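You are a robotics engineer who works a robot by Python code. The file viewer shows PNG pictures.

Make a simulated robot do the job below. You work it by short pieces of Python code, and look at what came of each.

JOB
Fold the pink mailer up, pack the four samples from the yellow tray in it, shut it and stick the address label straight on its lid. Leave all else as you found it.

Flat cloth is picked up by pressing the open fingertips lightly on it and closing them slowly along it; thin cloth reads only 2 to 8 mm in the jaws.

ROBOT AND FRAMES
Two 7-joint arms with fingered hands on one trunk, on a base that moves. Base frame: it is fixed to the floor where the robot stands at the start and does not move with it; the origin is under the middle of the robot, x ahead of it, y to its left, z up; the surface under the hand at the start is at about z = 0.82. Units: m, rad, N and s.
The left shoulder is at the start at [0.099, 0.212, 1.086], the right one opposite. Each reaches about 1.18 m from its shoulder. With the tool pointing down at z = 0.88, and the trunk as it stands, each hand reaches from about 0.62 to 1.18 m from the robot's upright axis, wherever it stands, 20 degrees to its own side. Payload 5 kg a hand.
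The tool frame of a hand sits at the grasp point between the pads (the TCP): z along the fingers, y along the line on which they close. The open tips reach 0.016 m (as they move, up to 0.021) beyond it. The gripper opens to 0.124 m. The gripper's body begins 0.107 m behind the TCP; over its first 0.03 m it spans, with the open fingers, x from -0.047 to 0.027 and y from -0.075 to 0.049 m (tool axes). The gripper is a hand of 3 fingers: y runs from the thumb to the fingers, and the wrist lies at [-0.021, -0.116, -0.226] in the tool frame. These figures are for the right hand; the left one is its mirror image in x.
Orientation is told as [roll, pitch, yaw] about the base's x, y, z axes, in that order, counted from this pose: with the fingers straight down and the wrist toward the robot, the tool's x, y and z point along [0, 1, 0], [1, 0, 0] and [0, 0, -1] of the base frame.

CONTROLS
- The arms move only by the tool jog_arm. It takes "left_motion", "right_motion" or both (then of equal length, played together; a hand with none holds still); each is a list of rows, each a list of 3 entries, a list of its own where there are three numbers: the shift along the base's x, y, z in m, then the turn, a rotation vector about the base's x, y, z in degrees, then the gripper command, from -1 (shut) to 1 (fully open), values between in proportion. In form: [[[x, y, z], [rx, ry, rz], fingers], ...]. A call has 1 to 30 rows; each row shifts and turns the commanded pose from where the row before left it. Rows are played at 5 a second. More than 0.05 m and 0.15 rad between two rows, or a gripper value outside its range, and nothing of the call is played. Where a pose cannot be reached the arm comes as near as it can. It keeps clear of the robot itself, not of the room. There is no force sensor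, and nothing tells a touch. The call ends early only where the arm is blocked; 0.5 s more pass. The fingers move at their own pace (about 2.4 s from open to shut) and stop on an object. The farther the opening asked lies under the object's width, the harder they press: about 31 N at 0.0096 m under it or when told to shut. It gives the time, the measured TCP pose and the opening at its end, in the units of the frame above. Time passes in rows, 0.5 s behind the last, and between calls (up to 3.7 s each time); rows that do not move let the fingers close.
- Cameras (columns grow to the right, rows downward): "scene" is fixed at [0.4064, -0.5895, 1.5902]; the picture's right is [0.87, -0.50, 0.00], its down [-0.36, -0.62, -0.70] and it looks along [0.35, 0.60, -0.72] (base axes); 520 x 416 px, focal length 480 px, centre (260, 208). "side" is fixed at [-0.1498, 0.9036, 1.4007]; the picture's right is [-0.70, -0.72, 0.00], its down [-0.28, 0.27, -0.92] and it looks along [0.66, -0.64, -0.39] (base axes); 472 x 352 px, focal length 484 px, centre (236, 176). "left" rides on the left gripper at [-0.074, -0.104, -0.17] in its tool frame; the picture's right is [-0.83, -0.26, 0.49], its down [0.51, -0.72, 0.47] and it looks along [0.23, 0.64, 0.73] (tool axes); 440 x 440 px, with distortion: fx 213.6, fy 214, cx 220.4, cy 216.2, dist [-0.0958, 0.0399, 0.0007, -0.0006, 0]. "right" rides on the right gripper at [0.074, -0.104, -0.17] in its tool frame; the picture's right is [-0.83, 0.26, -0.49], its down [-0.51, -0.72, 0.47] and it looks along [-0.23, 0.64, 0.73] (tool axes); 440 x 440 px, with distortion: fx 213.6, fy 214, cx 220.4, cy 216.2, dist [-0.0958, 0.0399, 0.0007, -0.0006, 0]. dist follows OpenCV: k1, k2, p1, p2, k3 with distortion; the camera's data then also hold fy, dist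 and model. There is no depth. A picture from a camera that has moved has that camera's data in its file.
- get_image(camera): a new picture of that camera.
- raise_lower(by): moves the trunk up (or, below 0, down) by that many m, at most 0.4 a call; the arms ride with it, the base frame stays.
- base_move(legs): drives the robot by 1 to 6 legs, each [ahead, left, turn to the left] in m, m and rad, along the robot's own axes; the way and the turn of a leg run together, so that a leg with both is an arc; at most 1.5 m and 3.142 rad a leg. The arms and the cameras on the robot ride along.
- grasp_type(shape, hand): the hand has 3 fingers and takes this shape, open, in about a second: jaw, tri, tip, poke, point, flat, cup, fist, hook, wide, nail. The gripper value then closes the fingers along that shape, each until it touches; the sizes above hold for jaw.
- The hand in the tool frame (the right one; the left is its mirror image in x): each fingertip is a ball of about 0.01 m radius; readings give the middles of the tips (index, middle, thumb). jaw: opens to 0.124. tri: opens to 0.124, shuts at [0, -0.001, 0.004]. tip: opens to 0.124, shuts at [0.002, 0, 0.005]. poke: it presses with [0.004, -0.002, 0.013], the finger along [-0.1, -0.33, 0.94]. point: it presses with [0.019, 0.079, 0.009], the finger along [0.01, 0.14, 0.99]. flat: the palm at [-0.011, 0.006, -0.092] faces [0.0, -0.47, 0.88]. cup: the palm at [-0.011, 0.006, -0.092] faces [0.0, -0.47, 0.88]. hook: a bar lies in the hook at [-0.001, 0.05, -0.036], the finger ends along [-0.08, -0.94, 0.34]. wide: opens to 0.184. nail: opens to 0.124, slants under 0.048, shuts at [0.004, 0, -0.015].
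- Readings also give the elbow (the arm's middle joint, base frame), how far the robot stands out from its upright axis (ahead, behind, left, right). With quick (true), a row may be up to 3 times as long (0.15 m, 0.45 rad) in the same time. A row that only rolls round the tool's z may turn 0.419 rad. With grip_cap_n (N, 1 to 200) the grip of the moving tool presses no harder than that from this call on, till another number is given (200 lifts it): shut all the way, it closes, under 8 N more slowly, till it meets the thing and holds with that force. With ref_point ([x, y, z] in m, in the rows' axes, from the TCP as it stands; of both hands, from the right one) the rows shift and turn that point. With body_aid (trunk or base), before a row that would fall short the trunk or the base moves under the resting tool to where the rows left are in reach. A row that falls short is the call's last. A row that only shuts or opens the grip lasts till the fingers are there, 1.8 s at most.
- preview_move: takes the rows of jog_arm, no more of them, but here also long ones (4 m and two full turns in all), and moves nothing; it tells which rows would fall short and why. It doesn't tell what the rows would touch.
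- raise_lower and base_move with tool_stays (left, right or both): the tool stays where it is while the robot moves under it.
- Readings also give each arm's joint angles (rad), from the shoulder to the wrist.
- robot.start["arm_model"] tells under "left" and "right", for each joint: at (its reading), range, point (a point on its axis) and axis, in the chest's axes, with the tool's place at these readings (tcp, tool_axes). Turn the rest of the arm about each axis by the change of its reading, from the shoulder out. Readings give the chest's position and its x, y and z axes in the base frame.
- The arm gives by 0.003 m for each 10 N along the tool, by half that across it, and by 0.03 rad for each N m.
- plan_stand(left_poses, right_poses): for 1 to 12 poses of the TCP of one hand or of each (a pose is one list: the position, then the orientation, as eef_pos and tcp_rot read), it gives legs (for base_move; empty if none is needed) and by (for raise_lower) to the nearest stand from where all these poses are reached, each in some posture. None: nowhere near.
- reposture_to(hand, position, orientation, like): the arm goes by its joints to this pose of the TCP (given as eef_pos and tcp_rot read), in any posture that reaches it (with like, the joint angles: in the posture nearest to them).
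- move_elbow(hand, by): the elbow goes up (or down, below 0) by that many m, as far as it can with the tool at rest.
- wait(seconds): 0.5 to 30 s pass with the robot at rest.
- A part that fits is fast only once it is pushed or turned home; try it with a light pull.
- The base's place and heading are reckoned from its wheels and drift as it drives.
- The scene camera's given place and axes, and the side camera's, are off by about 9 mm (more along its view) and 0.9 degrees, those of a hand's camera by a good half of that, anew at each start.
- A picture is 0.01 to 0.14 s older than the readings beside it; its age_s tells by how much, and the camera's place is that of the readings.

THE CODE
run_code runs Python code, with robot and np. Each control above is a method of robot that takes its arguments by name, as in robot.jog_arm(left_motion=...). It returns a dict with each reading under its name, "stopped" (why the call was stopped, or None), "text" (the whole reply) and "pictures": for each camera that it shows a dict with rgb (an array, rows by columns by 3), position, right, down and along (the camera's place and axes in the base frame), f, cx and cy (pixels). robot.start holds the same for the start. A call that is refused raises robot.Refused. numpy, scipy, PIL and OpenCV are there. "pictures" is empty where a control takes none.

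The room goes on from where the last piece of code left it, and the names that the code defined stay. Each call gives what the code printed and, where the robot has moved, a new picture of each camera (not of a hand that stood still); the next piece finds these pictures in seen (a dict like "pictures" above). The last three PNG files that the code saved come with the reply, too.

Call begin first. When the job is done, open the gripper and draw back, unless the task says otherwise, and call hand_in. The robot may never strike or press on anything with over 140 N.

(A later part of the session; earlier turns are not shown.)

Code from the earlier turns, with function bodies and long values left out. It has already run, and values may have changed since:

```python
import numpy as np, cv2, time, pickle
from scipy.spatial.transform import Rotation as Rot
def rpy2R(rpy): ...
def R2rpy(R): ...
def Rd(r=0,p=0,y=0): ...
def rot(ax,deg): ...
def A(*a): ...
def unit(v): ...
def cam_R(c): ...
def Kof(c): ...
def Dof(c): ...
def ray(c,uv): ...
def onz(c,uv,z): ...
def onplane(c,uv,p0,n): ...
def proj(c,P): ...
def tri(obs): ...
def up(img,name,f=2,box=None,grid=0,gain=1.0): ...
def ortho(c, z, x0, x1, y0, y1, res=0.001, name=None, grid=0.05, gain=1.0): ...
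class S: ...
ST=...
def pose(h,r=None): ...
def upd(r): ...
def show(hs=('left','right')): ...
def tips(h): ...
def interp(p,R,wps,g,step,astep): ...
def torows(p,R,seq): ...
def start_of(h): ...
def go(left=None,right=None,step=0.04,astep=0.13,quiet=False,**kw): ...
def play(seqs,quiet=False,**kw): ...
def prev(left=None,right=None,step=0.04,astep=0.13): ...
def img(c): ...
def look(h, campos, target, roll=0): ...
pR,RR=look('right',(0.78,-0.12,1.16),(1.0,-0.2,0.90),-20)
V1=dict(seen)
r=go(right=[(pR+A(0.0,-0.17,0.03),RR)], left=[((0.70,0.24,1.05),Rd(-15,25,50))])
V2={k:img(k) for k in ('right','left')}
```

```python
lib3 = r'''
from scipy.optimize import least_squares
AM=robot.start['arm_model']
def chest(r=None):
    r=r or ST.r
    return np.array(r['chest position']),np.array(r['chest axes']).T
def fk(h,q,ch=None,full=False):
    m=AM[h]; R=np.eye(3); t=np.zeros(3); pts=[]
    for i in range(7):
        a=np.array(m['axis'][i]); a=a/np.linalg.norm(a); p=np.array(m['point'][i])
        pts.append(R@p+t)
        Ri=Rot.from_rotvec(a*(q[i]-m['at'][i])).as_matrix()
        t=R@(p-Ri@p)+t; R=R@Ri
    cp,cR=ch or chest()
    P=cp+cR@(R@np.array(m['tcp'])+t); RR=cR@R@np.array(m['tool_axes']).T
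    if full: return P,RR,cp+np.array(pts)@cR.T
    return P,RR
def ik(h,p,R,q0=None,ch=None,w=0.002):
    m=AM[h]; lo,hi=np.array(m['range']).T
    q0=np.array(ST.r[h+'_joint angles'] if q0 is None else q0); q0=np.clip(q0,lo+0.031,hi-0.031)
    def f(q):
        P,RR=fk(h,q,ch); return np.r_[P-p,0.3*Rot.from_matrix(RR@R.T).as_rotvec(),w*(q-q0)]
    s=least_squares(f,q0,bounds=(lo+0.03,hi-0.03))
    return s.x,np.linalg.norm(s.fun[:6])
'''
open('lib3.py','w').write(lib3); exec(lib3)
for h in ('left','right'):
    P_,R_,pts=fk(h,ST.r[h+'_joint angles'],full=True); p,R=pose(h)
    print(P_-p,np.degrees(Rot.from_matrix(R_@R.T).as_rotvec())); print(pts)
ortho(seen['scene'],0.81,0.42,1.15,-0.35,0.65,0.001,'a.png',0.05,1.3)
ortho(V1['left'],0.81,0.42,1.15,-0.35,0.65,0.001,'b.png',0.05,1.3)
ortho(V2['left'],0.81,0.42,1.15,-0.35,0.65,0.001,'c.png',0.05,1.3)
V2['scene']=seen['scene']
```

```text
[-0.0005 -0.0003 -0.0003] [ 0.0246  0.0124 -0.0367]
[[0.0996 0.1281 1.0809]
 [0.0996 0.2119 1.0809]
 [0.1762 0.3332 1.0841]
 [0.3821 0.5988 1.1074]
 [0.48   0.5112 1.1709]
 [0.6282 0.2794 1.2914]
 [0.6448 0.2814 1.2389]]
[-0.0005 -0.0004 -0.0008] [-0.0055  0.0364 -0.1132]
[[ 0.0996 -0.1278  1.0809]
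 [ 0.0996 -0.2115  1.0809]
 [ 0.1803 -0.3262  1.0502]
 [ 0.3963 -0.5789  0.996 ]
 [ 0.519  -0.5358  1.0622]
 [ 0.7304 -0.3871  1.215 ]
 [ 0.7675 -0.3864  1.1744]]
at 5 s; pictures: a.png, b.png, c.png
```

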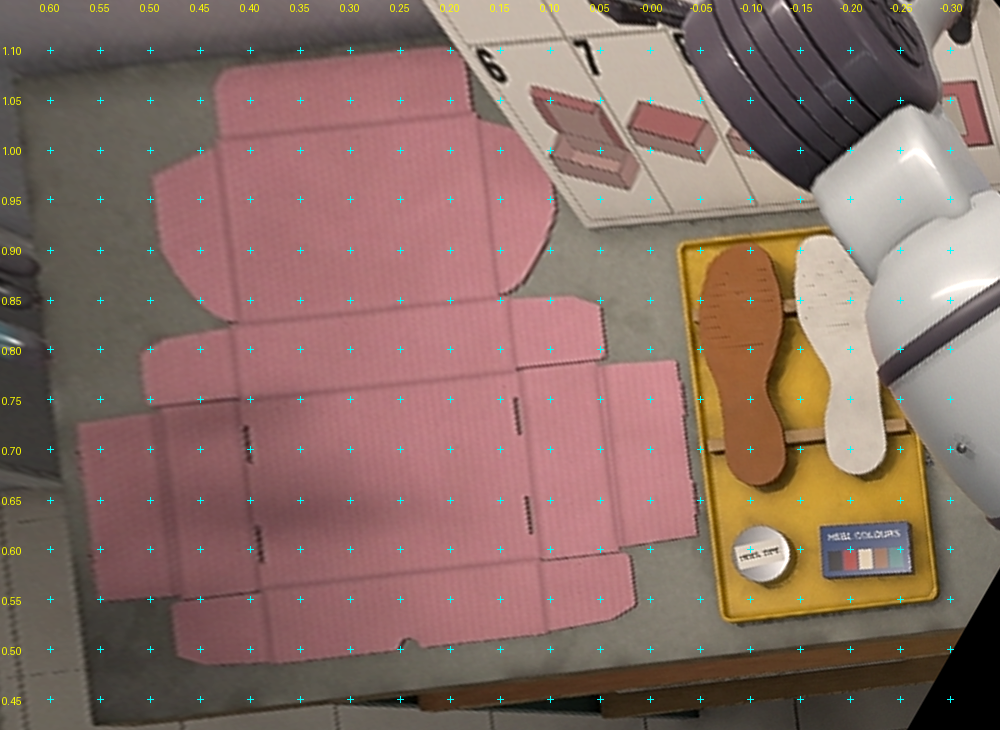

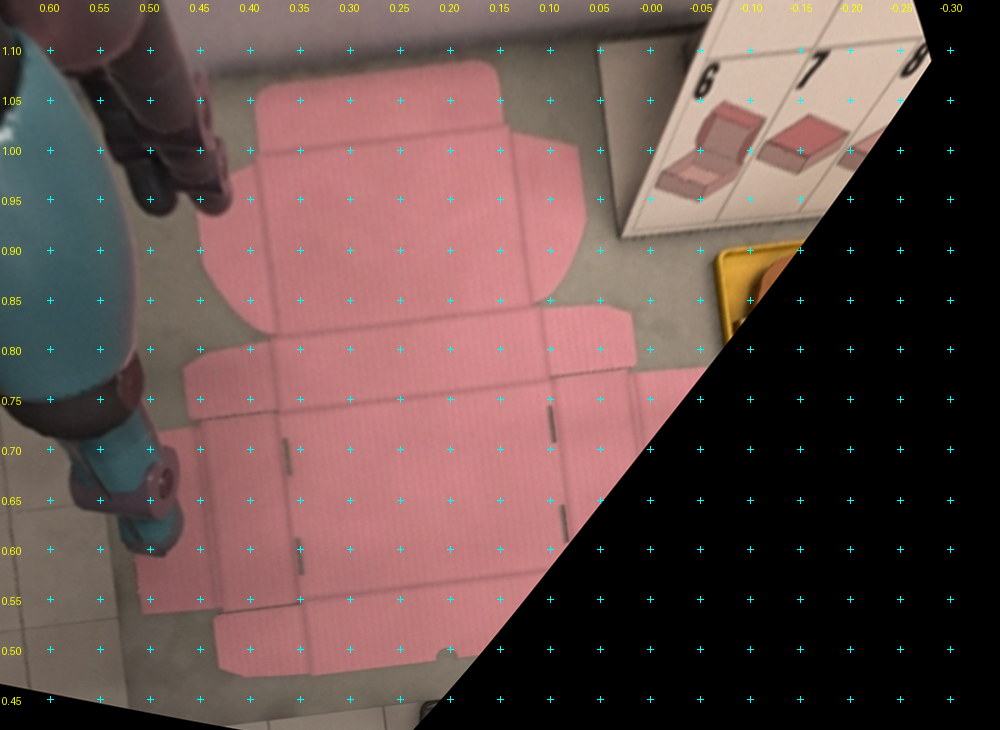

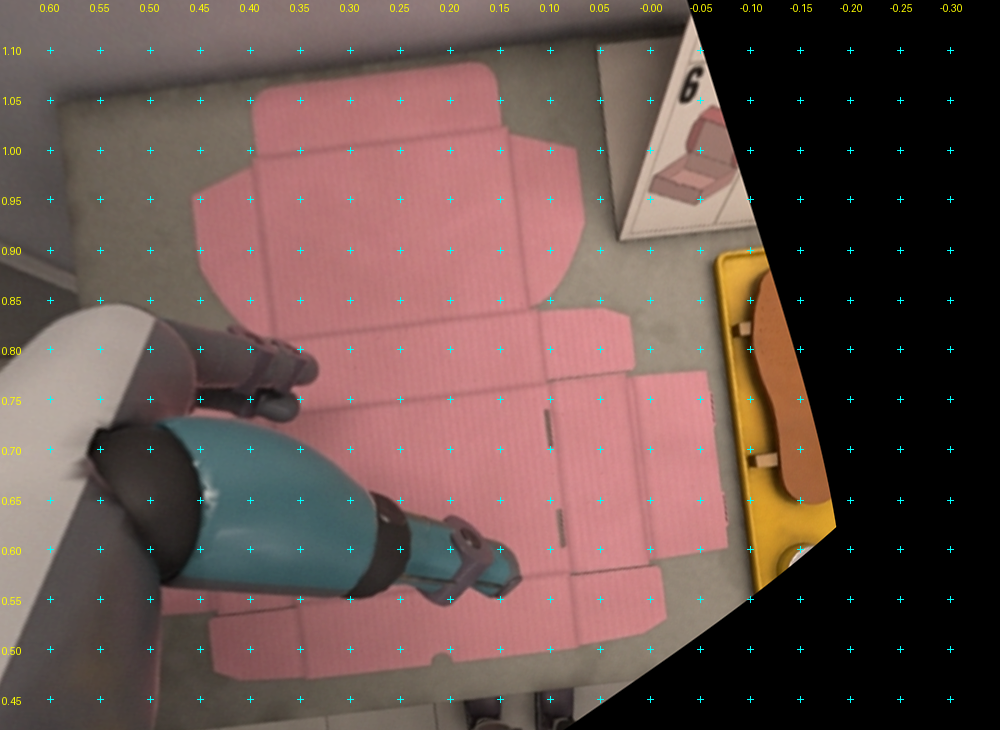

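```python
for roll in range(-180,180,30):
    p,R=look('left',(0.55,0.62,1.30),(0.15,0.6,0.0),roll)
    q,e=ik('left',p,R)
    print(roll,p,np.degrees(R2rpy(R)).round(0),round(e,4),q.round(2))
```

```text
-180 [0.4477 0.62   1.1137] [-7. 56. 31.] 0.0001 [ 0.89  1.92 -0.1   1.54  2.16 -1.98  0.64]
-150 [0.4545 0.6411 1.1112] [-23.  57. -11.] 0.0001 [ 0.6   2.02  0.01  1.44  2.25 -1.98  0.04]
-120 [0.4706 0.6557 1.1061] [-35.  52. -50.] 0.0001 [ 0.42  2.12  0.06  1.39  2.28 -1.98 -0.52]
-90 [0.4915 0.6599 1.0996] [-40.  44. -82.] 0.0001 [ 0.33  2.17  0.12  1.43  2.24 -1.98 -1.01]
-60 [0.5117 0.6527 1.0935] [ -38.   35. -110.] 0.0001 [ 0.32  2.17  0.19  1.53  2.14 -1.98 -1.44]
-30 [0.5257 0.6358 1.0894] [ -32.   28. -135.] 0.1286 [ 2.94  1.28 -2.12  1.68  1.78 -1.98 -1.65]
0 [0.5299 0.6139 1.0885] [ -24.   24. -160.] 0.1625 [ 0.49  2.54 -0.41  1.54  2.52 -1.54  2.97]
30 [0.523  0.5928 1.0909] [-14.  23. 175.] 0.0533 [ 0.67  2.54 -0.32  1.82  2.35 -1.44  2.97]
60 [0.507  0.5782 1.0961] [ -5.  26. 150.] 0.0001 [ 0.98  1.97 -0.04  1.95  1.93 -1.89  2.97]
90 [0.4861 0.574  1.1026] [  2.  32. 124.] 0.0001 [ 1.27  1.84 -0.21  1.92  1.91 -1.98  2.44]
120 [0.4659 0.5812 1.1087] [ 5. 41. 98.] 0.0001 [ 1.37  1.84 -0.32  1.82  1.98 -1.98  1.85]
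150 [0.4518 0.5981 1.1127] [ 3. 49. 67.] 0.0001 [ 1.21  1.86 -0.25  1.68  2.07 -1.98  1.25]
at 5 s; pictures: none, as the robot has not moved
```

```python
p,R=look('left',(0.58,0.62,1.32),(0.2,0.55,0.0),150)
r=go(left=[((0.6,0.5,1.12),None),(p,R)],right=[((0.75,-0.35,1.12),Rd(10,0,0))])
```

```text
left err [ 0.0592 -0.0446 -0.0056] ang [  7.6 -12.3  -6.9]
right err [-0.001   0.0005 -0.0017] ang [ 0.  -0.2 -0.5]
left [0.5474 0.5412 1.1257] [-9.6 37.1 59.3] w 0.1235 jaw q [ 2.8   1.5  -1.57  1.76  1.78 -2.02  1.47] elb [0.16 0.68 1.12]
right [ 0.749  -0.3495  1.1183] [10.  -0.2 -0.5] w 0.124 jaw q [ 1.96  1.03 -0.66  1.82 -1.84  1.68 -2.46] elb [ 0.36 -0.61  1.05]
t 9.7 stopped None chest [0.0821, 0.0006, 1.0944] base [0.0011, -0.002, 0.002]
at 10 s; pictures: scene, right, left, side
```

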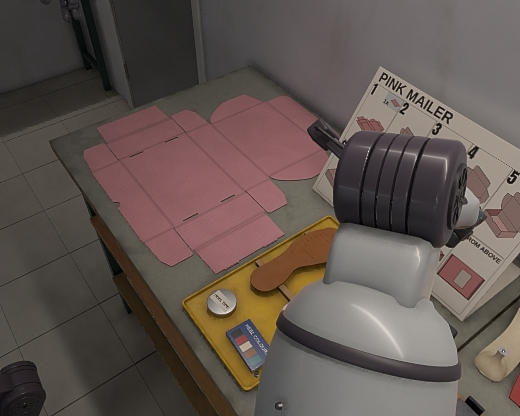

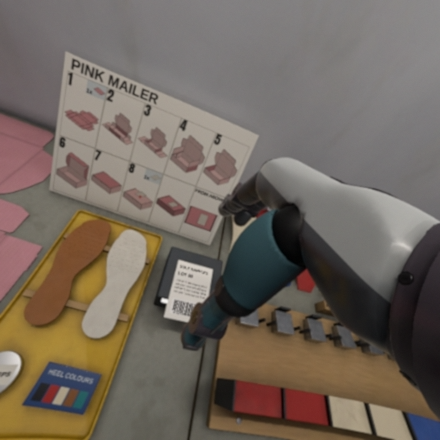

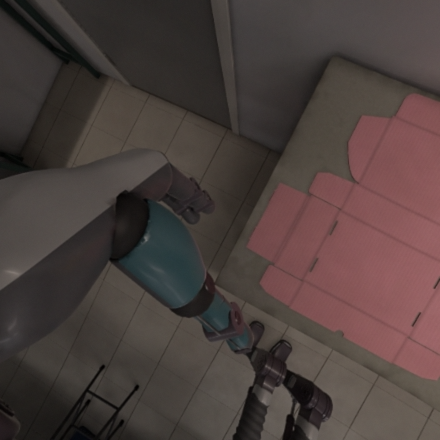

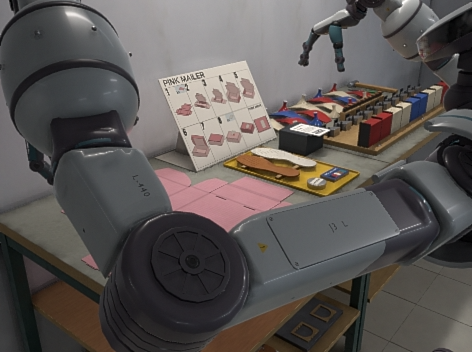

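```python
print(r['text'][:400])
c=seen['left']; V3=dict(seen)
for uv in [(103,366),(137,386),(80,420),(60,439),(257,325),(283,343),(320,405),(250,439),(200,439),(400,439)]:
    print(uv,onz(c,uv,0.0),onz(c,uv,0.4))
up(c,'a.png',2.5,gain=2.2)
```

```text
time_s: 9.7
left_eef_pos: [0.5474, 0.5412, 1.1257]
left_tcp_rot: [-0.168, 0.647, 1.035]
left_width: 0.1235
left_shape: jaw
left_fingertips: [[-0.0087, 0.071, 0.0038], [0.016, 0.072, 0.005], [-0.0004, -0.0718, 0.0016]]
left_joint angles: [2.805, 1.499, -1.569, 1.763, 1.775, -2.016, 1.466]
left_elbow: [0.1596, 0.6843, 1.1208]
left hand out of reach, approached as far as the arm can: row 11 (row 11: 
(103, 366) [-0.8351  0.7687  0.    ] [-0.4045  0.7008  0.4   ]
(137, 386) [-0.7862  0.4924  0.    ] [-0.3703  0.5075  0.4   ]
(80, 420) [-1.2672  0.6884  0.    ] [-0.7067  0.6446  0.4   ]
(60, 439) [-1.4614  0.7308  0.    ] [-0.8425  0.6743  0.4   ]
(257, 325) [0.0792 0.0984 0.    ] [0.2351 0.2319 0.4   ]
(283, 343) [ 0.0809 -0.0985  0.    ] [0.2362 0.0942 0.4   ]
(320, 405) [-0.106  -0.5096  0.    ] [ 0.1055 -0.1933  0.4   ]
(250, 439) [-0.5718 -0.3025  0.    ] [-0.2203 -0.0485  0.4   ]
(200, 439) [-0.7944 -0.0528  0.    ] [-0.376   0.1261  0.4   ]
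(400, 439) [ 0.0358 -0.9403  0.    ] [ 0.2047 -0.4946  0.4   ]
at 10 s; pictures: a.png
```

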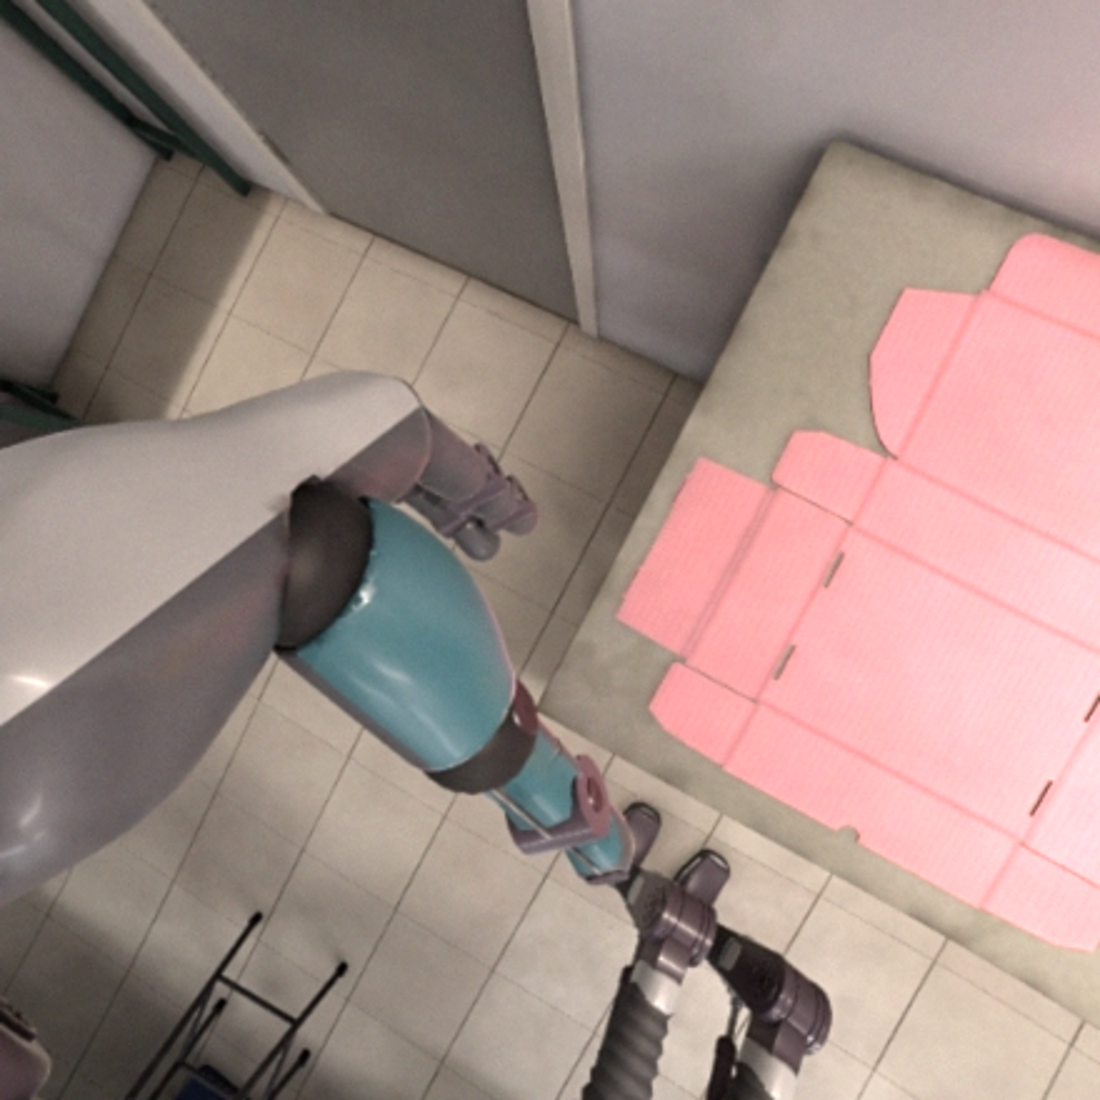

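```python
src=open('lib2.py').read().replace("""        if r['stopped']:
            print('STOPPED',r['stopped']); break""","""        notes=[l for l in r['text'].split('\\n') if ('reach' in l or 'blocked' in l or 'short' in l)]
        if r['stopped'] or notes:
            print('STOPPED',r['stopped'],notes); ST.bad=True; break
        ST.bad=False""")
open('lib2.py','w').write(src); exec(src)
go(left=[((0.72,0.36,1.12),Rd(0,5,10))])
r=upd(robot.raise_lower(by=0.15)); show(); print(r['chest axes'],r['trunk travel left (down, up)'])
r=upd(robot.base_move(legs=[[-0.13,0.11,0.11]])); show(); print(r['text'][-600:])
```

```text
left err [ 0.0002  0.0027 -0.0015] ang [ 0.1 -0.  -0.2]
left [0.7202 0.3627 1.1185] [0.1 5.  9.9] w 0.1235 jaw q [ 2.59  1.13 -1.45  1.86  1.43 -1.62  0.87] elb [0.32 0.63 1.18]
t 12.0 stopped None chest [0.0837, 0.001, 1.0919] base [0.0011, -0.002, 0.002]
left [0.7214 0.3614 1.2684] [-0.1  5.   9.9] w 0.1235 jaw q [ 1.93  0.96 -0.75  1.79  1.16 -1.91  0.75] elb [0.37 0.59 1.21]
right [ 0.7505 -0.3513  1.2665] [10.  -0.1 -0.4] w 0.124 jaw q [ 1.88  1.   -0.73  1.74 -1.84  1.65 -2.49] elb [ 0.35 -0.6   1.2 ]
t 14.4 stopped None chest [0.0559, -0.0002, 1.236] base [0.0012, -0.002, 0.002]
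[[0.8813, 0.0, -0.4725], [0.0, 1.0, 0.0001], [0.4725, -0.0001, 0.8813]] [-0.422, 0.141]
left [0.5389 0.5408 1.2701] [-0.1  4.9 16.3] w 0.1235 jaw q [ 1.93  0.96 -0.75  1.79  1.16 -1.92  0.75] elb [0.17 0.73 1.21]
right [ 0.6484 -0.163   1.2674] [10.  -0.1  6.1] w 0.124 jaw q [ 1.88  1.   -0.73  1.74 -1.84  1.65 -2.49] elb [ 0.28 -0.46  1.21]
t 16.7 stopped None chest [-0.0798, 0.1101, 1.2363] base [-0.1341, 0.0984, 0.112]
, 1.2131]
right_eef_pos: [0.6484, -0.163, 1.2674]
right_tcp_rot: [0.175, -0.001, 0.106]
right_width: 0.124
right_shape: jaw
right_fingertips: [[0.0091, 0.0709, 0.0042], [-0.0164, 0.0723, 0.005], [-0.0001, -0.0724, 0.0022]]
right_joint angles: [1.883, 1.005, -0.733, 1.745, -1.845, 1.651, -2.489]
right_elbow: [0.2789, -0.4574, 1.206]
trunk travel left (down, up): [-0.421, 0.142]
robot x, y, heading: [-0.1341, 0.0984, 0.112]
stands out: [0.846, 0.263, 0.684, 0.697]
chest position: [-0.0798, 0.1101, 1.2363]
chest axes: [[0.8759, 0.097, -0.4725], [-0.1099, 0.9939, 0.0004], [0.4697, 0.0515, 0.8813]]
at 17 s; pictures: scene, right, left, side
```

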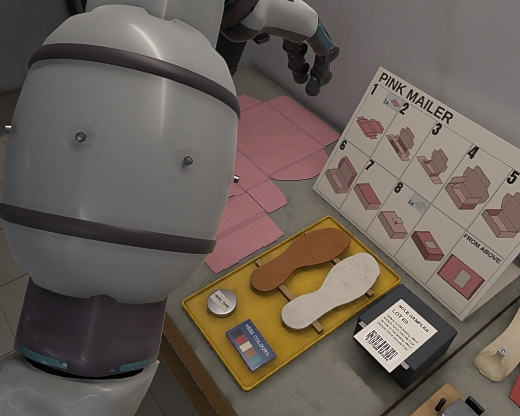

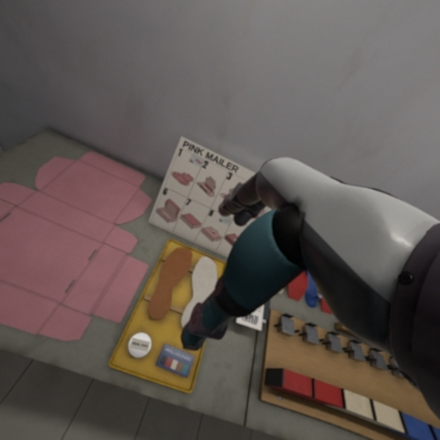

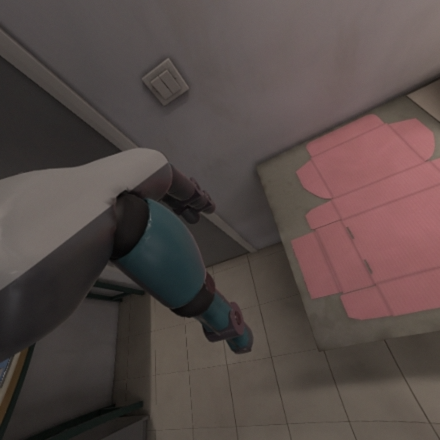

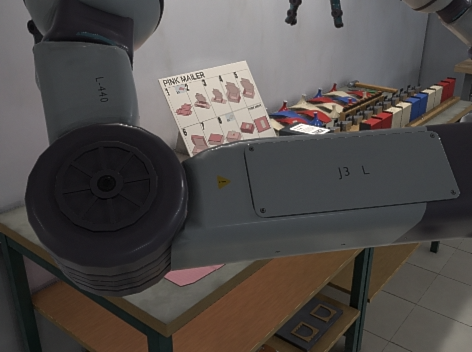

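```python
CAL=[]
def snap(h):
    robot.wait(seconds=0.5); r=robot.get_image(camera=h); c=r['pictures'][h]; upd(r); c['hand']=h; c['tcp']=pose(h); return c
go(right=[((0.62,-0.25,1.12),Rd(0,0,6))])
for p,R in [((0.62,0.40,1.08),Rd(0,15,6)),((0.70,0.42,1.0),Rd(0,15,-30)),((0.78,0.38,0.95),Rd(0,15,0)),((0.74,0.33,0.98),Rd(-15,25,50)),((0.58,0.36,0.93),Rd(0,-15,6)),((0.62,0.5,0.93),Rd(-20,0,-10))]:
    go(left=[(p,R)],quiet=True); show(['left']); CAL.append(snap('left'))
go(left=[((0.62,0.6,1.12),Rd(0,0,6))],quiet=True)
for p,R in [((0.64,0.05,1.08),Rd(0,15,6)),((0.72,0.03,1.0),Rd(0,15,40)),((0.78,0.08,0.97),Rd(0,15,10)),((0.74,0.12,0.98),Rd(15,25,-35)),((0.60,0.08,0.93),Rd(0,-15,6)),((0.66,-0.05,0.96),Rd(20,0,20))]:
    go(right=[(p,R)],quiet=True); show(['right']); CAL.append(snap('right'))
M=np.vstack([np.hstack([c['rgb'] for c in CAL[i:i+3]]) for i in (0,3)]); up(M,'a.png',1,gain=1.3)
M=np.vstack([np.hstack([c['rgb'] for c in CAL[i:i+3]]) for i in (6,9)]); up(M,'b.png',1,gain=1.3)
```

```text
right err [-0.0013  0.0002  0.0005] ang [-0.2 -0.1 -0.1]
right [ 0.6187 -0.2498  1.1205] [-0.2 -0.1  5.9] w 0.124 jaw q [ 1.61  1.25 -0.77  1.92 -1.94  1.43 -2.57] elb [ 0.18 -0.52  1.18]
t 18.4 stopped None chest [-0.0796, 0.1093, 1.2361] base [-0.1341, 0.0985, 0.112]
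left [0.6193 0.3986 1.0804] [ 0.5 15.1  6.1] w 0.1235 jaw q [ 1.84  0.77 -1.04  1.7   1.16 -1.7   0.78] elb [0.24 0.67 1.16]
t 20.2 stopped None chest [-0.0792, 0.1094, 1.2358] base [-0.134, 0.0984, 0.112]
left [0.6997 0.4209 0.9985] [ -0.5  14.8 -30.3] w 0.1235 jaw q [ 1.78  0.66 -1.04  1.34  1.3  -1.47 -0.05] elb [0.27 0.63 1.13]
t 22.1 stopped None chest [-0.0795, 0.1098, 1.2359] base [-0.134, 0.0984, 0.112]
left [0.7797 0.3801 0.9515] [ 0.1 15.5  0.2] w 0.1236 jaw q [ 1.8   0.47 -1.11  1.12  1.04 -1.42  0.44] elb [0.32 0.56 1.13]
t 24.0 stopped None chest [-0.0803, 0.1096, 1.2361] base [-0.134, 0.0984, 0.112]
left [0.7402 0.3289 0.9801] [-15.2  24.7  49.8] w 0.1236 jaw q [ 1.71  0.52 -0.99  1.38  0.97 -1.64  1.56] elb [0.3  0.58 1.1 ]
t 26.5 stopped None chest [-0.0815, 0.111, 1.2373] base [-0.1341, 0.0984, 0.112]
left [0.5797 0.3621 0.9289] [  0.1 -15.5   6. ] w 0.1236 jaw q [ 1.56  0.95 -1.23  2.13  0.44 -1.27  1.21] elb [0.14 0.72 1.09]
t 29.2 stopped None chest [-0.0811, 0.1097, 1.2363] base [-0.1341, 0.0984, 0.112]
left [0.6222 0.4979 0.9302] [-20.    0.6  -9.7] w 0.1236 jaw q [ 1.62  1.08 -1.16  1.63  1.54 -0.91  0.29] elb [0.11 0.75 1.13]
t 31.2 stopped None chest [-0.0797, 0.1111, 1.2348] base [-0.1341, 0.0984, 0.112]
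right [0.6414 0.0498 1.0795] [ 0.2 14.7  6.1] w 0.124 jaw q [ 1.79  0.65 -0.98  1.74 -2.06  1.79 -2.25] elb [ 0.38 -0.32  1.14]
t 36.2 stopped None chest [-0.0805, 0.1092, 1.2365] base [-0.1341, 0.0984, 0.112]
right [0.7181 0.029  1.0002] [-0.1 15.1 40. ] w 0.124 jaw q [ 1.78  0.63 -1.07  1.45 -1.9   1.48 -3.01] elb [ 0.38 -0.31  1.13]
t 38.3 stopped None chest [-0.0813, 0.1107, 1.2365] base [-0.1341, 0.0984, 0.112]
right [0.7813 0.0805 0.9714] [ 0.  15.2  9.8] w 0.124 jaw q [ 1.81  0.47 -1.13  1.26 -2.12  1.48 -2.52] elb [ 0.41 -0.24  1.13]
t 40.3 stopped None chest [-0.0811, 0.1082, 1.2377] base [-0.1341, 0.0984, 0.112]
right [0.7401 0.1193 0.9783] [ 15.2  25.  -35.1] w 0.124 jaw q [ 1.71  0.49 -1.02  1.44 -2.16  1.66 -1.52] elb [ 0.4  -0.25  1.09]
t 43.4 stopped None chest [-0.0808, 0.1088, 1.2377] base [-0.1341, 0.0984, 0.112]
right [0.5992 0.0792 0.931 ] [ -0.3 -15.2   6. ] w 0.124 jaw q [ 1.62  0.82 -1.31  2.15 -2.74  1.41 -1.83] elb [ 0.32 -0.39  1.08]
t 46.1 stopped None chest [-0.0785, 0.1103, 1.2338] base [-0.1341, 0.0984, 0.112]
right [ 0.6626 -0.0489  0.9605] [20.2  0.1 20.2] w 0.124 jaw q [ 1.66  1.06 -1.17  1.78 -1.76  0.93 -2.58] elb [ 0.25 -0.47  1.14]
t 48.2 stopped None chest [-0.0788, 0.1103, 1.2338] base [-0.1341, 0.0984, 0.112]
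at 49 s; pictures: scene, right, left, side, a.png, b.png
```

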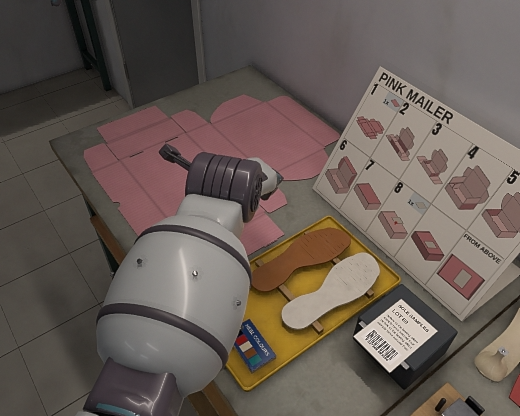

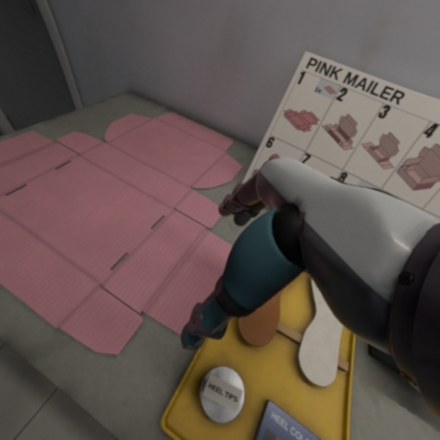

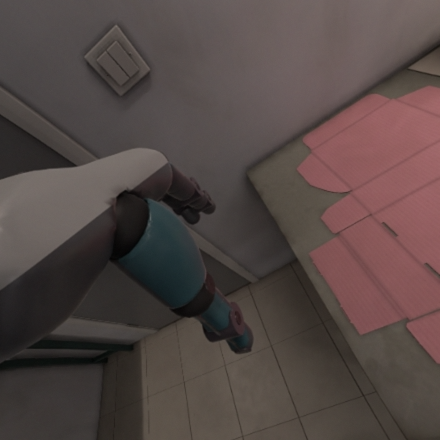

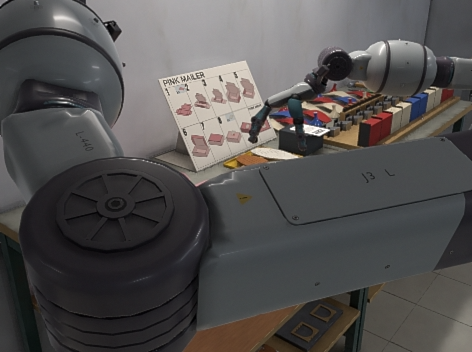

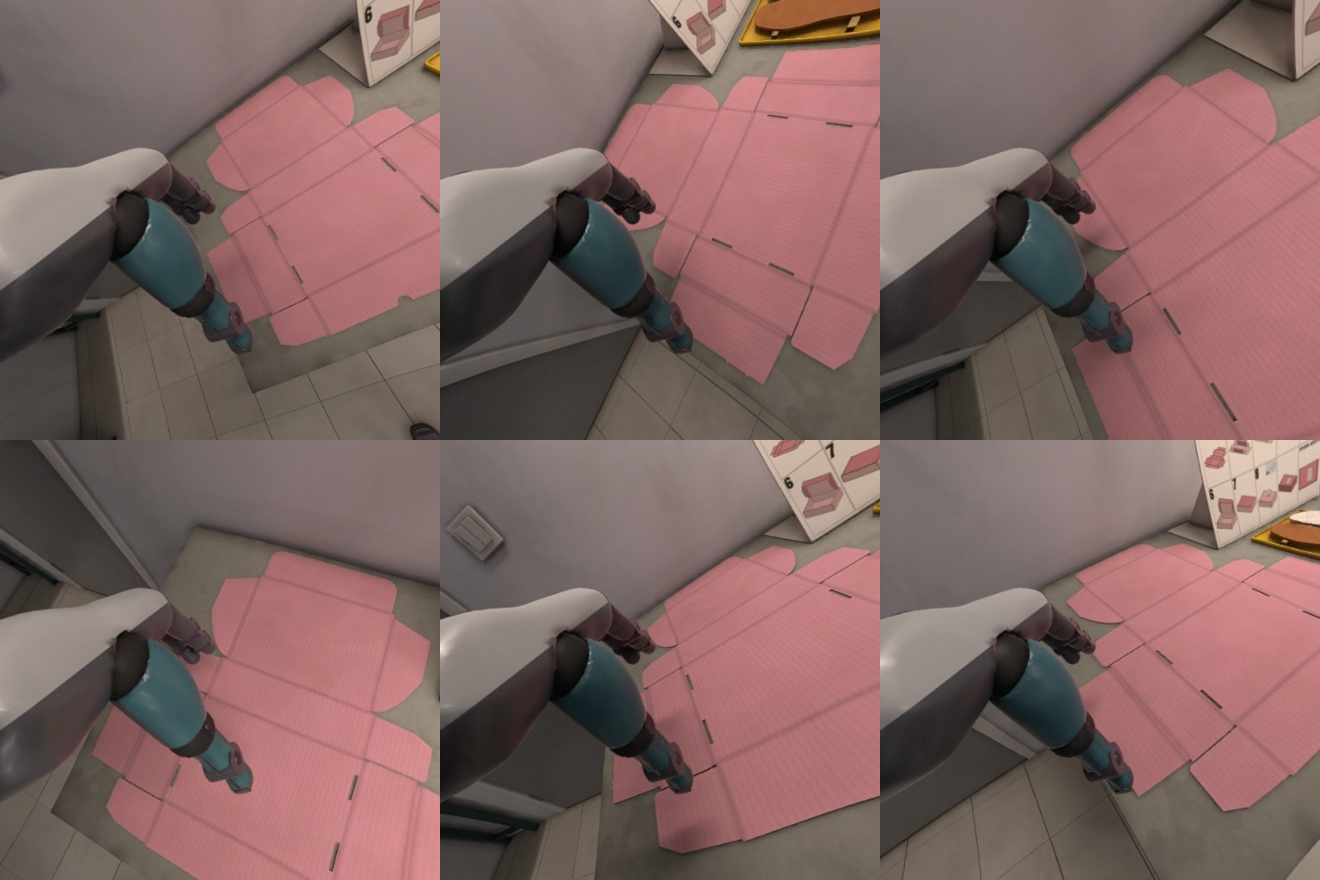

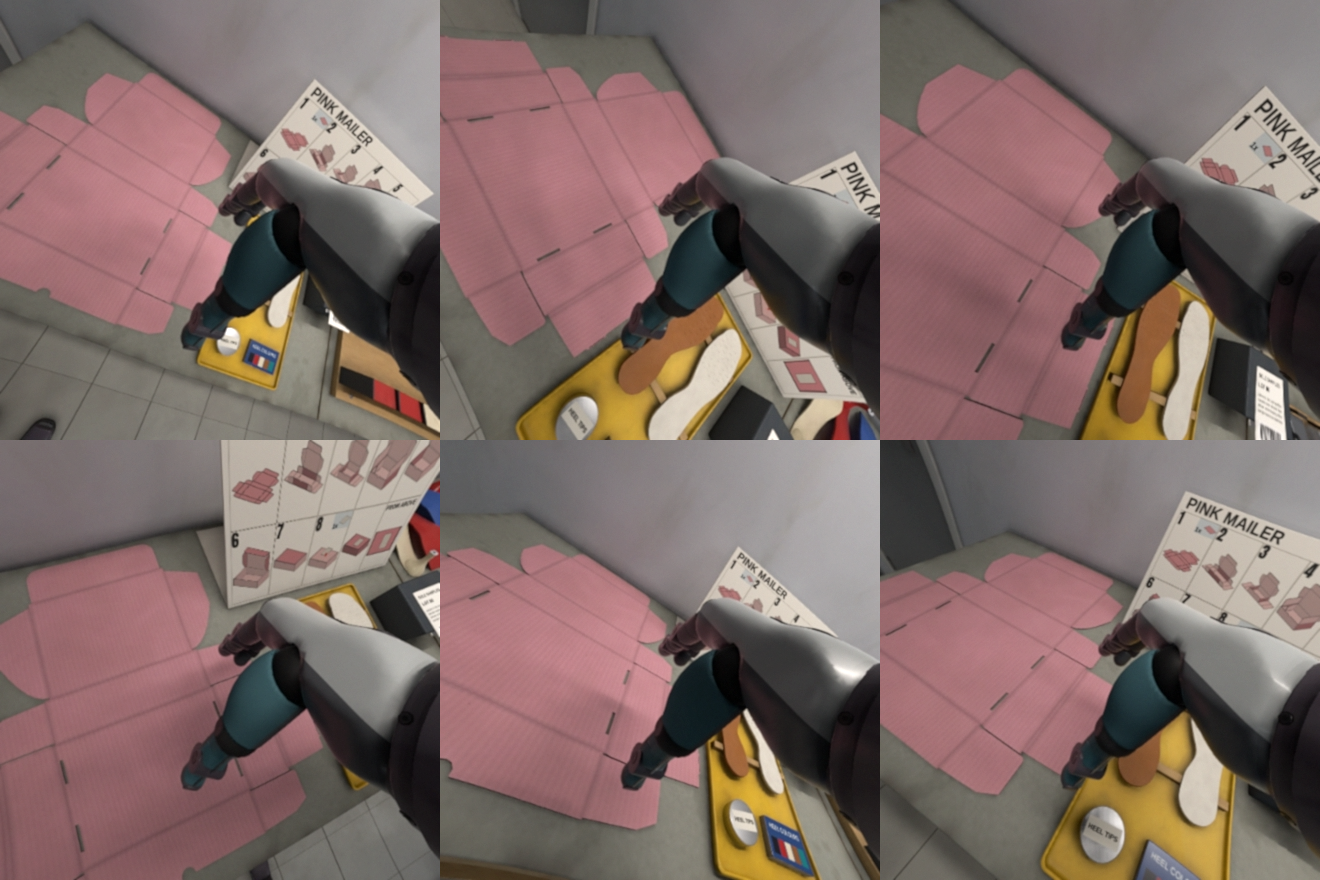

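```python
feat=np.array([(0.705,0.403),(0.605,0.391),(0.733,0.133),(0.634,0.122),(0.75,0.411),(0.56,0.39),(0.78,0.132),(0.59,0.11),(0.828,0.415),(0.856,0.145),(1.01,0.432),(1.037,0.175),(0.725,0.572),(0.548,0.553),(0.79,-0.028),(0.613,-0.046),(0.972,0.498),(0.51,0.24),(0.55,0.477),(0.597,0.02),(0.742,0.503),(0.79,0.045),(0.49,0.465),(0.54,0.015),(1.08,0.43),(0.805,0.505),(0.845,0.05)])
def handmask(h):
    m=np.zeros((440,440),np.uint8)
    poly=np.array([(0,165),(140,140),(175,150),(222,200),(215,225),(200,235),(222,290),(258,320),(258,360),(225,360),(180,320),(110,280),(0,375)])
    if h=='right': poly=np.c_[440-poly[:,0],poly[:,1]]; poly=np.vstack([poly[:-1],[(380,370),(440,430)]])
    cv2.fillPoly(m,[poly.astype(np.int32)],1); return m
HM={h:handmask(h) for h in ('left','right')}
def patch(c,x,y,z,half,res=0.0005):
    im=ortho(c,z,x-half,x+half,y-half,y+half,res).astype(np.float32)
    g=np.log(im[...,0]+10)
    g=cv2.GaussianBlur(g,(0,0),1.5)-cv2.GaussianBlur(g,(0,0),12)
    return g
def visible(c,X,rad=0.025):
    uv=proj(c,np.array(X)+np.array([[0,0,0],[rad,rad,0],[rad,-rad,0],[-rad,rad,0],[-rad,-rad,0]]))
    if np.isnan(uv).any(): return False
    H,W=c['rgb'].shape[:2]
    if (uv<2).any() or (uv[:,0]>W-3).any() or (uv[:,1]>H-3).any(): return False
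    if 'hand' in c and HM[c['hand']][uv[:,1].astype(int),uv[:,0].astype(int)].any(): return False
    return True
def match(T,c,X,half=0.02,srch=0.014,res=0.0005):
    g=patch(c,X[0],X[1],X[2],half+srch,res)
    m=cv2.matchTemplate(g,T,cv2.TM_CCOEFF_NORMED); _,mx,_,(j,i)=cv2.minMaxLoc(m)
    if i in (0,m.shape[0]-1) or j in (0,m.shape[1]-1): return None,0
    di=0.5*(m[i-1,j]-m[i+1,j])/(m[i-1,j]-2*m[i,j]+m[i+1,j]); dj=0.5*(m[i,j-1]-m[i,j+1])/(m[i,j-1]-2*m[i,j]+m[i,j+1])
    Y=np.array([X[0]+srch-(i+di)*res,X[1]+srch-(j+dj)*res,X[2]])
    return Y,mx
sc=V2['scene']
TP=[patch(sc,x,y,0.81,0.02) for x,y in feat]
guess=[np.array([x-0.012,y-0.032-0.03*(y-0.25),0.81]) for x,y in feat]
OBS=[]
for ci,c in enumerate(CAL):
    o=[]
    for k,X in enumerate(guess):
        if not visible(c,X): continue
        Y,mx=match(TP[k],c,X,srch=0.02)
        if mx>0.6: OBS.append((ci,k,proj(c,Y)[0],mx)); o.append((Y-X)[:2])
    print(ci,len(o),np.median(o,0),np.std(o,0))
```

```text
0 17 [ 0.0019 -0.0027] [0.0024 0.0016]
1 14 [ 0.0027 -0.0061] [0.002  0.0021]
2 6 [-0.0019 -0.0019] [0.0022 0.0018]
3 10 [-0.0061 -0.0029] [0.0021 0.0026]
4 9 [0.0154 0.0021] [0.003  0.0055]
5 15 [ 0.0083 -0.0115] [0.0023 0.0034]
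6 18 [-0.006   0.0059] [0.005  0.0013]
7 17 [-0.0072  0.0032] [0.0055 0.0015]
8 10 [-0.0073  0.0055] [0.0056 0.0016]
9 11 [-0.0008  0.0065] [0.0052 0.0016]
10 13 [0.0008 0.005 ] [0.0051 0.0016]
11 18 [-0.0025  0.0154] [0.0034 0.0021]
at 49 s; pictures: none, as the robot has not moved
```

```python
def corr(c,d):
    c2=dict(c); Rc=cam_R(c); Rn=Rc@Rot.from_rotvec(d[3:6]).as_matrix()
    c2['position']=np.array(c['position'])+Rc@d[:3]; c2['right'],c2['down'],c2['along']=Rn.T; return c2
nf=len(feat); nc=len(CAL)
sc_uv=proj(sc,np.c_[feat,np.full(nf,0.81)])
def unpack(x): return {'left':x[:6],'right':x[6:12],'scene':x[12:18]},x[18:18+3*nf].reshape(-1,3),x[18+3*nf:].reshape(nc,6)
def res(x):
    D,X,E=unpack(x); out=[]
    cs=[corr(corr(c,D[c['hand']]),E[i]) for i,c in enumerate(CAL)]
    for ci in range(nc):
        o=[b for b in OBS if b[0]==ci]
        out.append((proj(cs[ci],X[[b[1] for b in o]])-np.array([b[2] for b in o])).ravel()/0.3)
    out.append((proj(corr(sc,D['scene']),X)-sc_uv).ravel()/0.3)
    out+= [D['left']/np.r_[[0.005]*3,[0.009]*3],D['right']/np.r_[[0.005]*3,[0.009]*3],D['scene']/np.r_[[0.02]*3,[0.02]*3],(E/np.r_[[0.0005]*3,[0.0015]*3]).ravel()]
    return np.concatenate(out)
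x0=np.r_[np.zeros(18),np.array(guess).ravel(),np.zeros(6*nc)]
sol=least_squares(res,x0,loss='soft_l1',x_scale=0.01)
D,X,E=unpack(sol.x); print(D); print(np.c_[np.arange(nf),X]); print(E.std(0)); rr=res(sol.x); print(np.sqrt(np.mean(rr**2)),np.percentile(abs(rr),[50,90,99]))
```

```text
{'left': array([ 0.0018,  0.0037, -0.0009,  0.0102, -0.0013,  0.0029]), 'right': array([ 0.0058, -0.003 , -0.0107, -0.0058,  0.0119,  0.0013]), 'scene': array([-0.0062, -0.0039, -0.0011, -0.0146,  0.0059, -0.0029])}
[[ 0.      0.6907  0.3617  0.8244]
 [ 1.      0.5944  0.3508  0.8243]
 [ 2.      0.7198  0.1047  0.8242]
 [ 3.      0.6231  0.0944  0.8237]
 [ 4.      0.7347  0.3698  0.8237]
 [ 5.      0.5508  0.3501  0.824 ]
 [ 6.      0.7654  0.104   0.8236]
 [ 7.      0.5806  0.0838  0.8235]
 [ 8.      0.8096  0.3728  0.824 ]
 [ 9.      0.8386  0.1166  0.8237]
 [10.      0.9847  0.3883  0.8242]
 [11.      1.0139  0.1437  0.8238]
 [12.      0.7102  0.5219  0.8233]
 [13.      0.5389  0.5032  0.8254]
 [14.      0.8121  0.0021  0.7486]
 [15.      0.6207 -0.0217  0.7566]
 [16.      0.9474  0.4505  0.8242]
 [17.      0.5027  0.2071  0.8245]
 [18.      0.5411  0.4321  0.8244]
 [19.      0.5873 -0.0036  0.8241]
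 [20.      0.7265  0.456   0.8241]
 [21.      0.7751  0.02    0.8239]
 [22.      0.4835  0.421   0.8246]
 [23.      0.5317 -0.0082  0.8243]
 [24.      1.0525  0.3849  0.8247]
 [25.      0.7871  0.4578  0.8242]
 [26.      0.8284  0.0246  0.8242]]
[0.0003 0.0003 0.0006 0.0007 0.0005 0.0008]
0.47439122884814805 [0.2305 0.6577 1.7885]
at 49 s; pictures: none, as the robot has not moved
```

```python
CD={k:v.copy() for k,v in D.items()}; XF=X.copy()
good=[k for k in range(nf) if k not in (14,15)]
# side camera from the start picture set
sd=V3['side']; sd0=robot.start['pictures']['side']
scC=corr(sc,CD['scene'])
ob=[]
for c in (sd,sd0,V1['side']):
    for k in good:
        T=patch(scC,XF[k,0],XF[k,1],0.824,0.025)
        Y,mx=match(T,c,XF[k],half=0.025,srch=0.04)
        if mx>0.55: ob.append((k,proj(c,Y)[0],mx,Y-XF[k]))
for o in ob: print(o[0],o[1].round(1),round(o[2],2),o[3])
```

```text
1 [163.8 253. ] 0.6 [0.0279 0.028  0.    ]
2 [220.8 197.5] 0.82 [ 0.0251 -0.0091  0.    ]
3 [248.9 207.8] 0.82 [ 0.0243 -0.0101  0.    ]
6 [209.5 192.2] 0.82 [ 0.0279 -0.0092  0.    ]
9 [189.2 185.7] 0.77 [ 0.0298 -0.0092  0.    ]
19 [284.1 200.4] 0.68 [ 0.0241 -0.0122  0.    ]
21 [229.3 182.3] 0.71 [ 0.0295 -0.0129  0.    ]
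26 [215.7 177.4] 0.67 [ 0.0306 -0.0125  0.    ]
1 [181.4 243.2] 0.55 [ 0.0339 -0.0261  0.    ]
5 [190.8 257.3] 0.89 [ 0.0168 -0.0036  0.    ]
10 [ 76.5 198.8] 0.79 [ 0.029  -0.0024  0.    ]
12 [ 96.3 259.2] 0.62 [-0.005  -0.0236  0.    ]
16 [ 61.2 210.8] 0.81 [ 0.0275 -0.0016  0.    ]
18 [162.8 274.5] 0.89 [ 0.0153 -0.0025  0.    ]
20 [104.5 244.3] 0.81 [ 0.0203 -0.002   0.    ]
21 [229.3 182.3] 0.67 [ 0.0295 -0.0131  0.    ]
22 [185.  284.4] 0.88 [ 0.0142 -0.0027  0.    ]
24 [ 65.9 190.5] 0.81 [ 0.0322 -0.0031  0.    ]
25 [ 90.2 234.8] 0.81 [ 0.0219 -0.0016  0.    ]
26 [215.7 177.5] 0.68 [ 0.0305 -0.0124  0.    ]
1 [177.8 249.3] 0.9 [ 0.0185 -0.0039  0.    ]
5 [190.8 257.3] 0.91 [ 0.0168 -0.0036  0.    ]
16 [ 61.1 210.8] 0.81 [ 0.0276 -0.0015  0.    ]
18 [162.8 274.5] 0.89 [ 0.0154 -0.0026  0.    ]
22 [185.  284.4] 0.87 [ 0.0141 -0.0028  0.    ]
at 49 s; pictures: none, as the robot has not moved
```

```python
ob2=[o for o in ob if o[2]>0.66]
f=lambda d: np.r_[(proj(corr(sd,d),XF[[o[0] for o in ob2]])-np.array([o[1] for o in ob2])).ravel()/0.3,d/np.r_[[0.015]*3,[0.02]*3]]
s_=least_squares(f,np.zeros(6),loss='soft_l1'); CD['side']=s_.x; print(s_.x,np.abs(s_.fun).max())
pickle.dump(CD,open('CD.pkl','wb'))
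lib4=r'''
def corr(c,d):
    c2=dict(c); Rc=cam_R(c); Rn=Rc@Rot.from_rotvec(d[3:6]).as_matrix()
    c2['position']=np.array(c['position'])+Rc@d[:3]; c2['right'],c2['down'],c2['along']=Rn.T; return c2
def cam(n):
    r=robot.get_image(camera=n); upd(r); c=corr(r['pictures'][n],CD[n]); c['name']=n; return c
def sn(n):
    c=corr(seen[n],CD[n]); c['name']=n; return c
class Fr:
    def __init__(s,x,y,yaw,z=0.821): s.o=A(x,y,z); s.yaw=yaw; s.R=rot([0,0,1],yaw)
    def w(s,*p):
        p=np.array(p[0] if len(p)==1 else p,float); return p@s.R.T+s.o
    def l(s,P): return (np.array(P)-s.o)@s.R
    def Rd(s,r=0,p=0,y=0): return s.R@Rd(r,p,y)
    def __repr__(s): return 'Fr(%.4f,%.4f,%.2f,%.4f)'%(s.o[0],s.o[1],s.yaw,s.o[2])
def orthoF(c,F,z,x0,x1,y0,y1,res=0.001,name=None,grid=0.05,gain=1.3):
    c2=dict(c); c2['position']=F.l(c['position'])
    for k in ('right','down','along'): c2[k]=np.array(c[k])@F.R
    return ortho(c2,z,x0,x1,y0,y1,res,name,grid,gain)
'''
open('lib4.py','w').write(lib4); exec(lib4)
cen=XF[[4,5,6,7]].mean(0); d=(XF[4]-XF[6])+(XF[5]-XF[7])+(XF[8]-XF[9])+(XF[10]-XF[11])
B=Fr(cen[0],cen[1],np.degrees(np.arctan2(-d[0],d[1]))); print(B)
print(np.c_[np.arange(nf),B.l(XF)*1000].round(1))
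orthoF(scC,B,0.003,-0.25,0.47,-0.36,0.36,0.0006,'a.png',0.02)
```

```text
[-0.0012 -0.0025  0.001  -0.0104  0.0089  0.0015] 0.9793949841783464
Fr(0.6579,0.2269,6.56,0.8210)
[[   0.    48.   130.1    3.4]
 [   1.   -49.   130.3    3.3]
 [   2.    47.5 -128.5    3.2]
 [   3.   -49.7 -127.7    2.7]
 [   4.    92.6  133.2    2.7]
 [   5.   -92.3  134.6    3. ]
 [   6.    92.8 -134.4    2.6]
 [   7.   -93.1 -133.4    2.5]
 [   8.   167.4  127.6    3. ]
 [   9.   166.9 -130.3    2.7]
 [  10.   343.1  123.     3.2]
 [  11.   344.2 -123.3    2.8]
 [  12.    85.7  287.1    2.3]
 [  13.   -86.6  288.     4.4]
 [  14.   127.5 -241.   -72.4]
 [  15.   -65.3 -242.8  -64.4]
 [  16.   313.1  189.     3.2]
 [  17.  -156.5   -2.     3.5]
 [  18.   -92.6  217.2    3.4]
 [  19.   -96.4 -220.9    3.1]
 [  20.    94.3  219.7    3.1]
 [  21.    92.8 -218.9    2.9]
 [  22.  -151.1  212.7    3.6]
 [  23.  -152.2 -219.2    3.3]
 [  24.   410.1  111.9    3.7]
 [  25.   154.7  214.6    3.2]
 [  26.   146.3 -220.5    3.2]]
at 49 s; pictures: a.png
```

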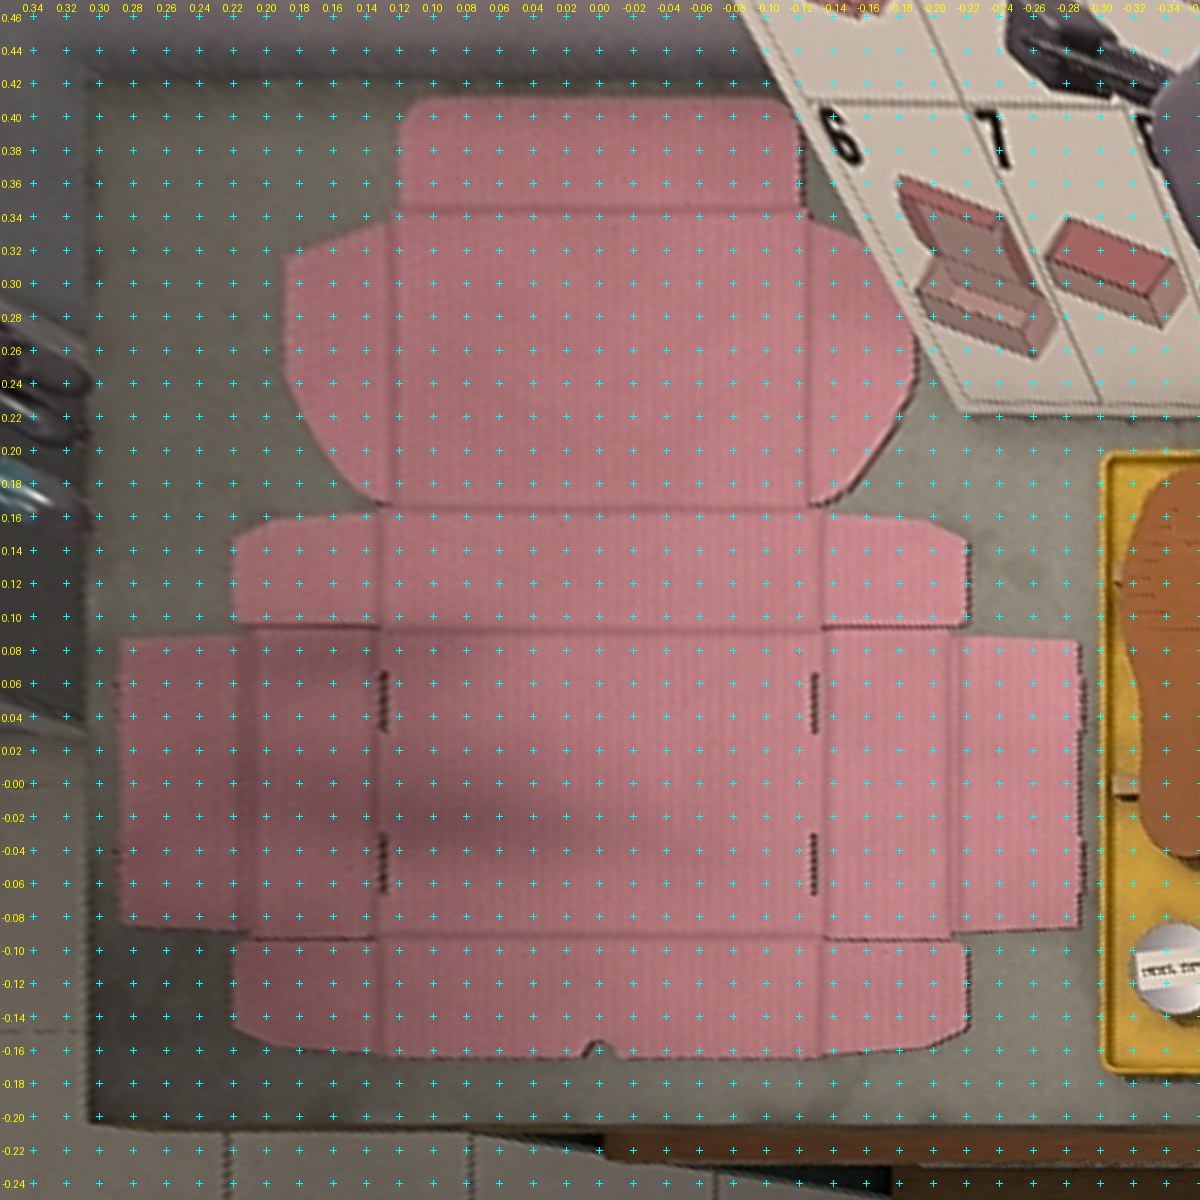

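```python
pRh=B.w(-0.03,-0.16,0.22); RRh=B.Rd(0,0,0)
for roll in range(-90,91,30):
    p,R=look('left',B.w(-0.06,0.22,0.33),B.w(0.06,-0.16,0.30),roll)
    q,e=ik('left',p,R)
    print(roll,B.l(p),np.degrees(R2rpy(R)).round(0),round(e,4),q.round(2))
```

```text
-90 [-0.0384  0.0095  0.3093] [-117.   18.  -17.] 0.0 [ 1.1   0.61 -0.51  1.72  2.19 -0.66  0.94]
-60 [-0.031   0.0135  0.2886] [-98.  -5. -17.] 0.0 [ 1.14  0.51 -0.42  1.55  2.19 -0.93  0.38]
-30 [-0.0146  0.0198  0.2749] [-76. -26. -25.] 0.0 [ 1.25  0.47 -0.41  1.41  2.16 -1.13 -0.12]
0 [0.0064 0.0266 0.2717] [-45. -42. -45.] 0.0 [ 1.36  0.46 -0.44  1.33  2.1  -1.25 -0.57]
30 [0.0263 0.0323 0.2799] [ -3. -45. -77.] 0.0 [ 1.44  0.48 -0.48  1.34  2.01 -1.28 -0.97]
60 [0.0399 0.0352 0.2974] [  32.  -33. -102.] 0.0 [ 1.49  0.53 -0.53  1.44  1.92 -1.24 -1.34]
90 [0.0434 0.0346 0.3194] [  56.  -12. -113.] 0.0001 [ 1.5   0.61 -0.6   1.6   1.82 -1.12 -1.69]
at 49 s; pictures: none, as the robot has not moved
```

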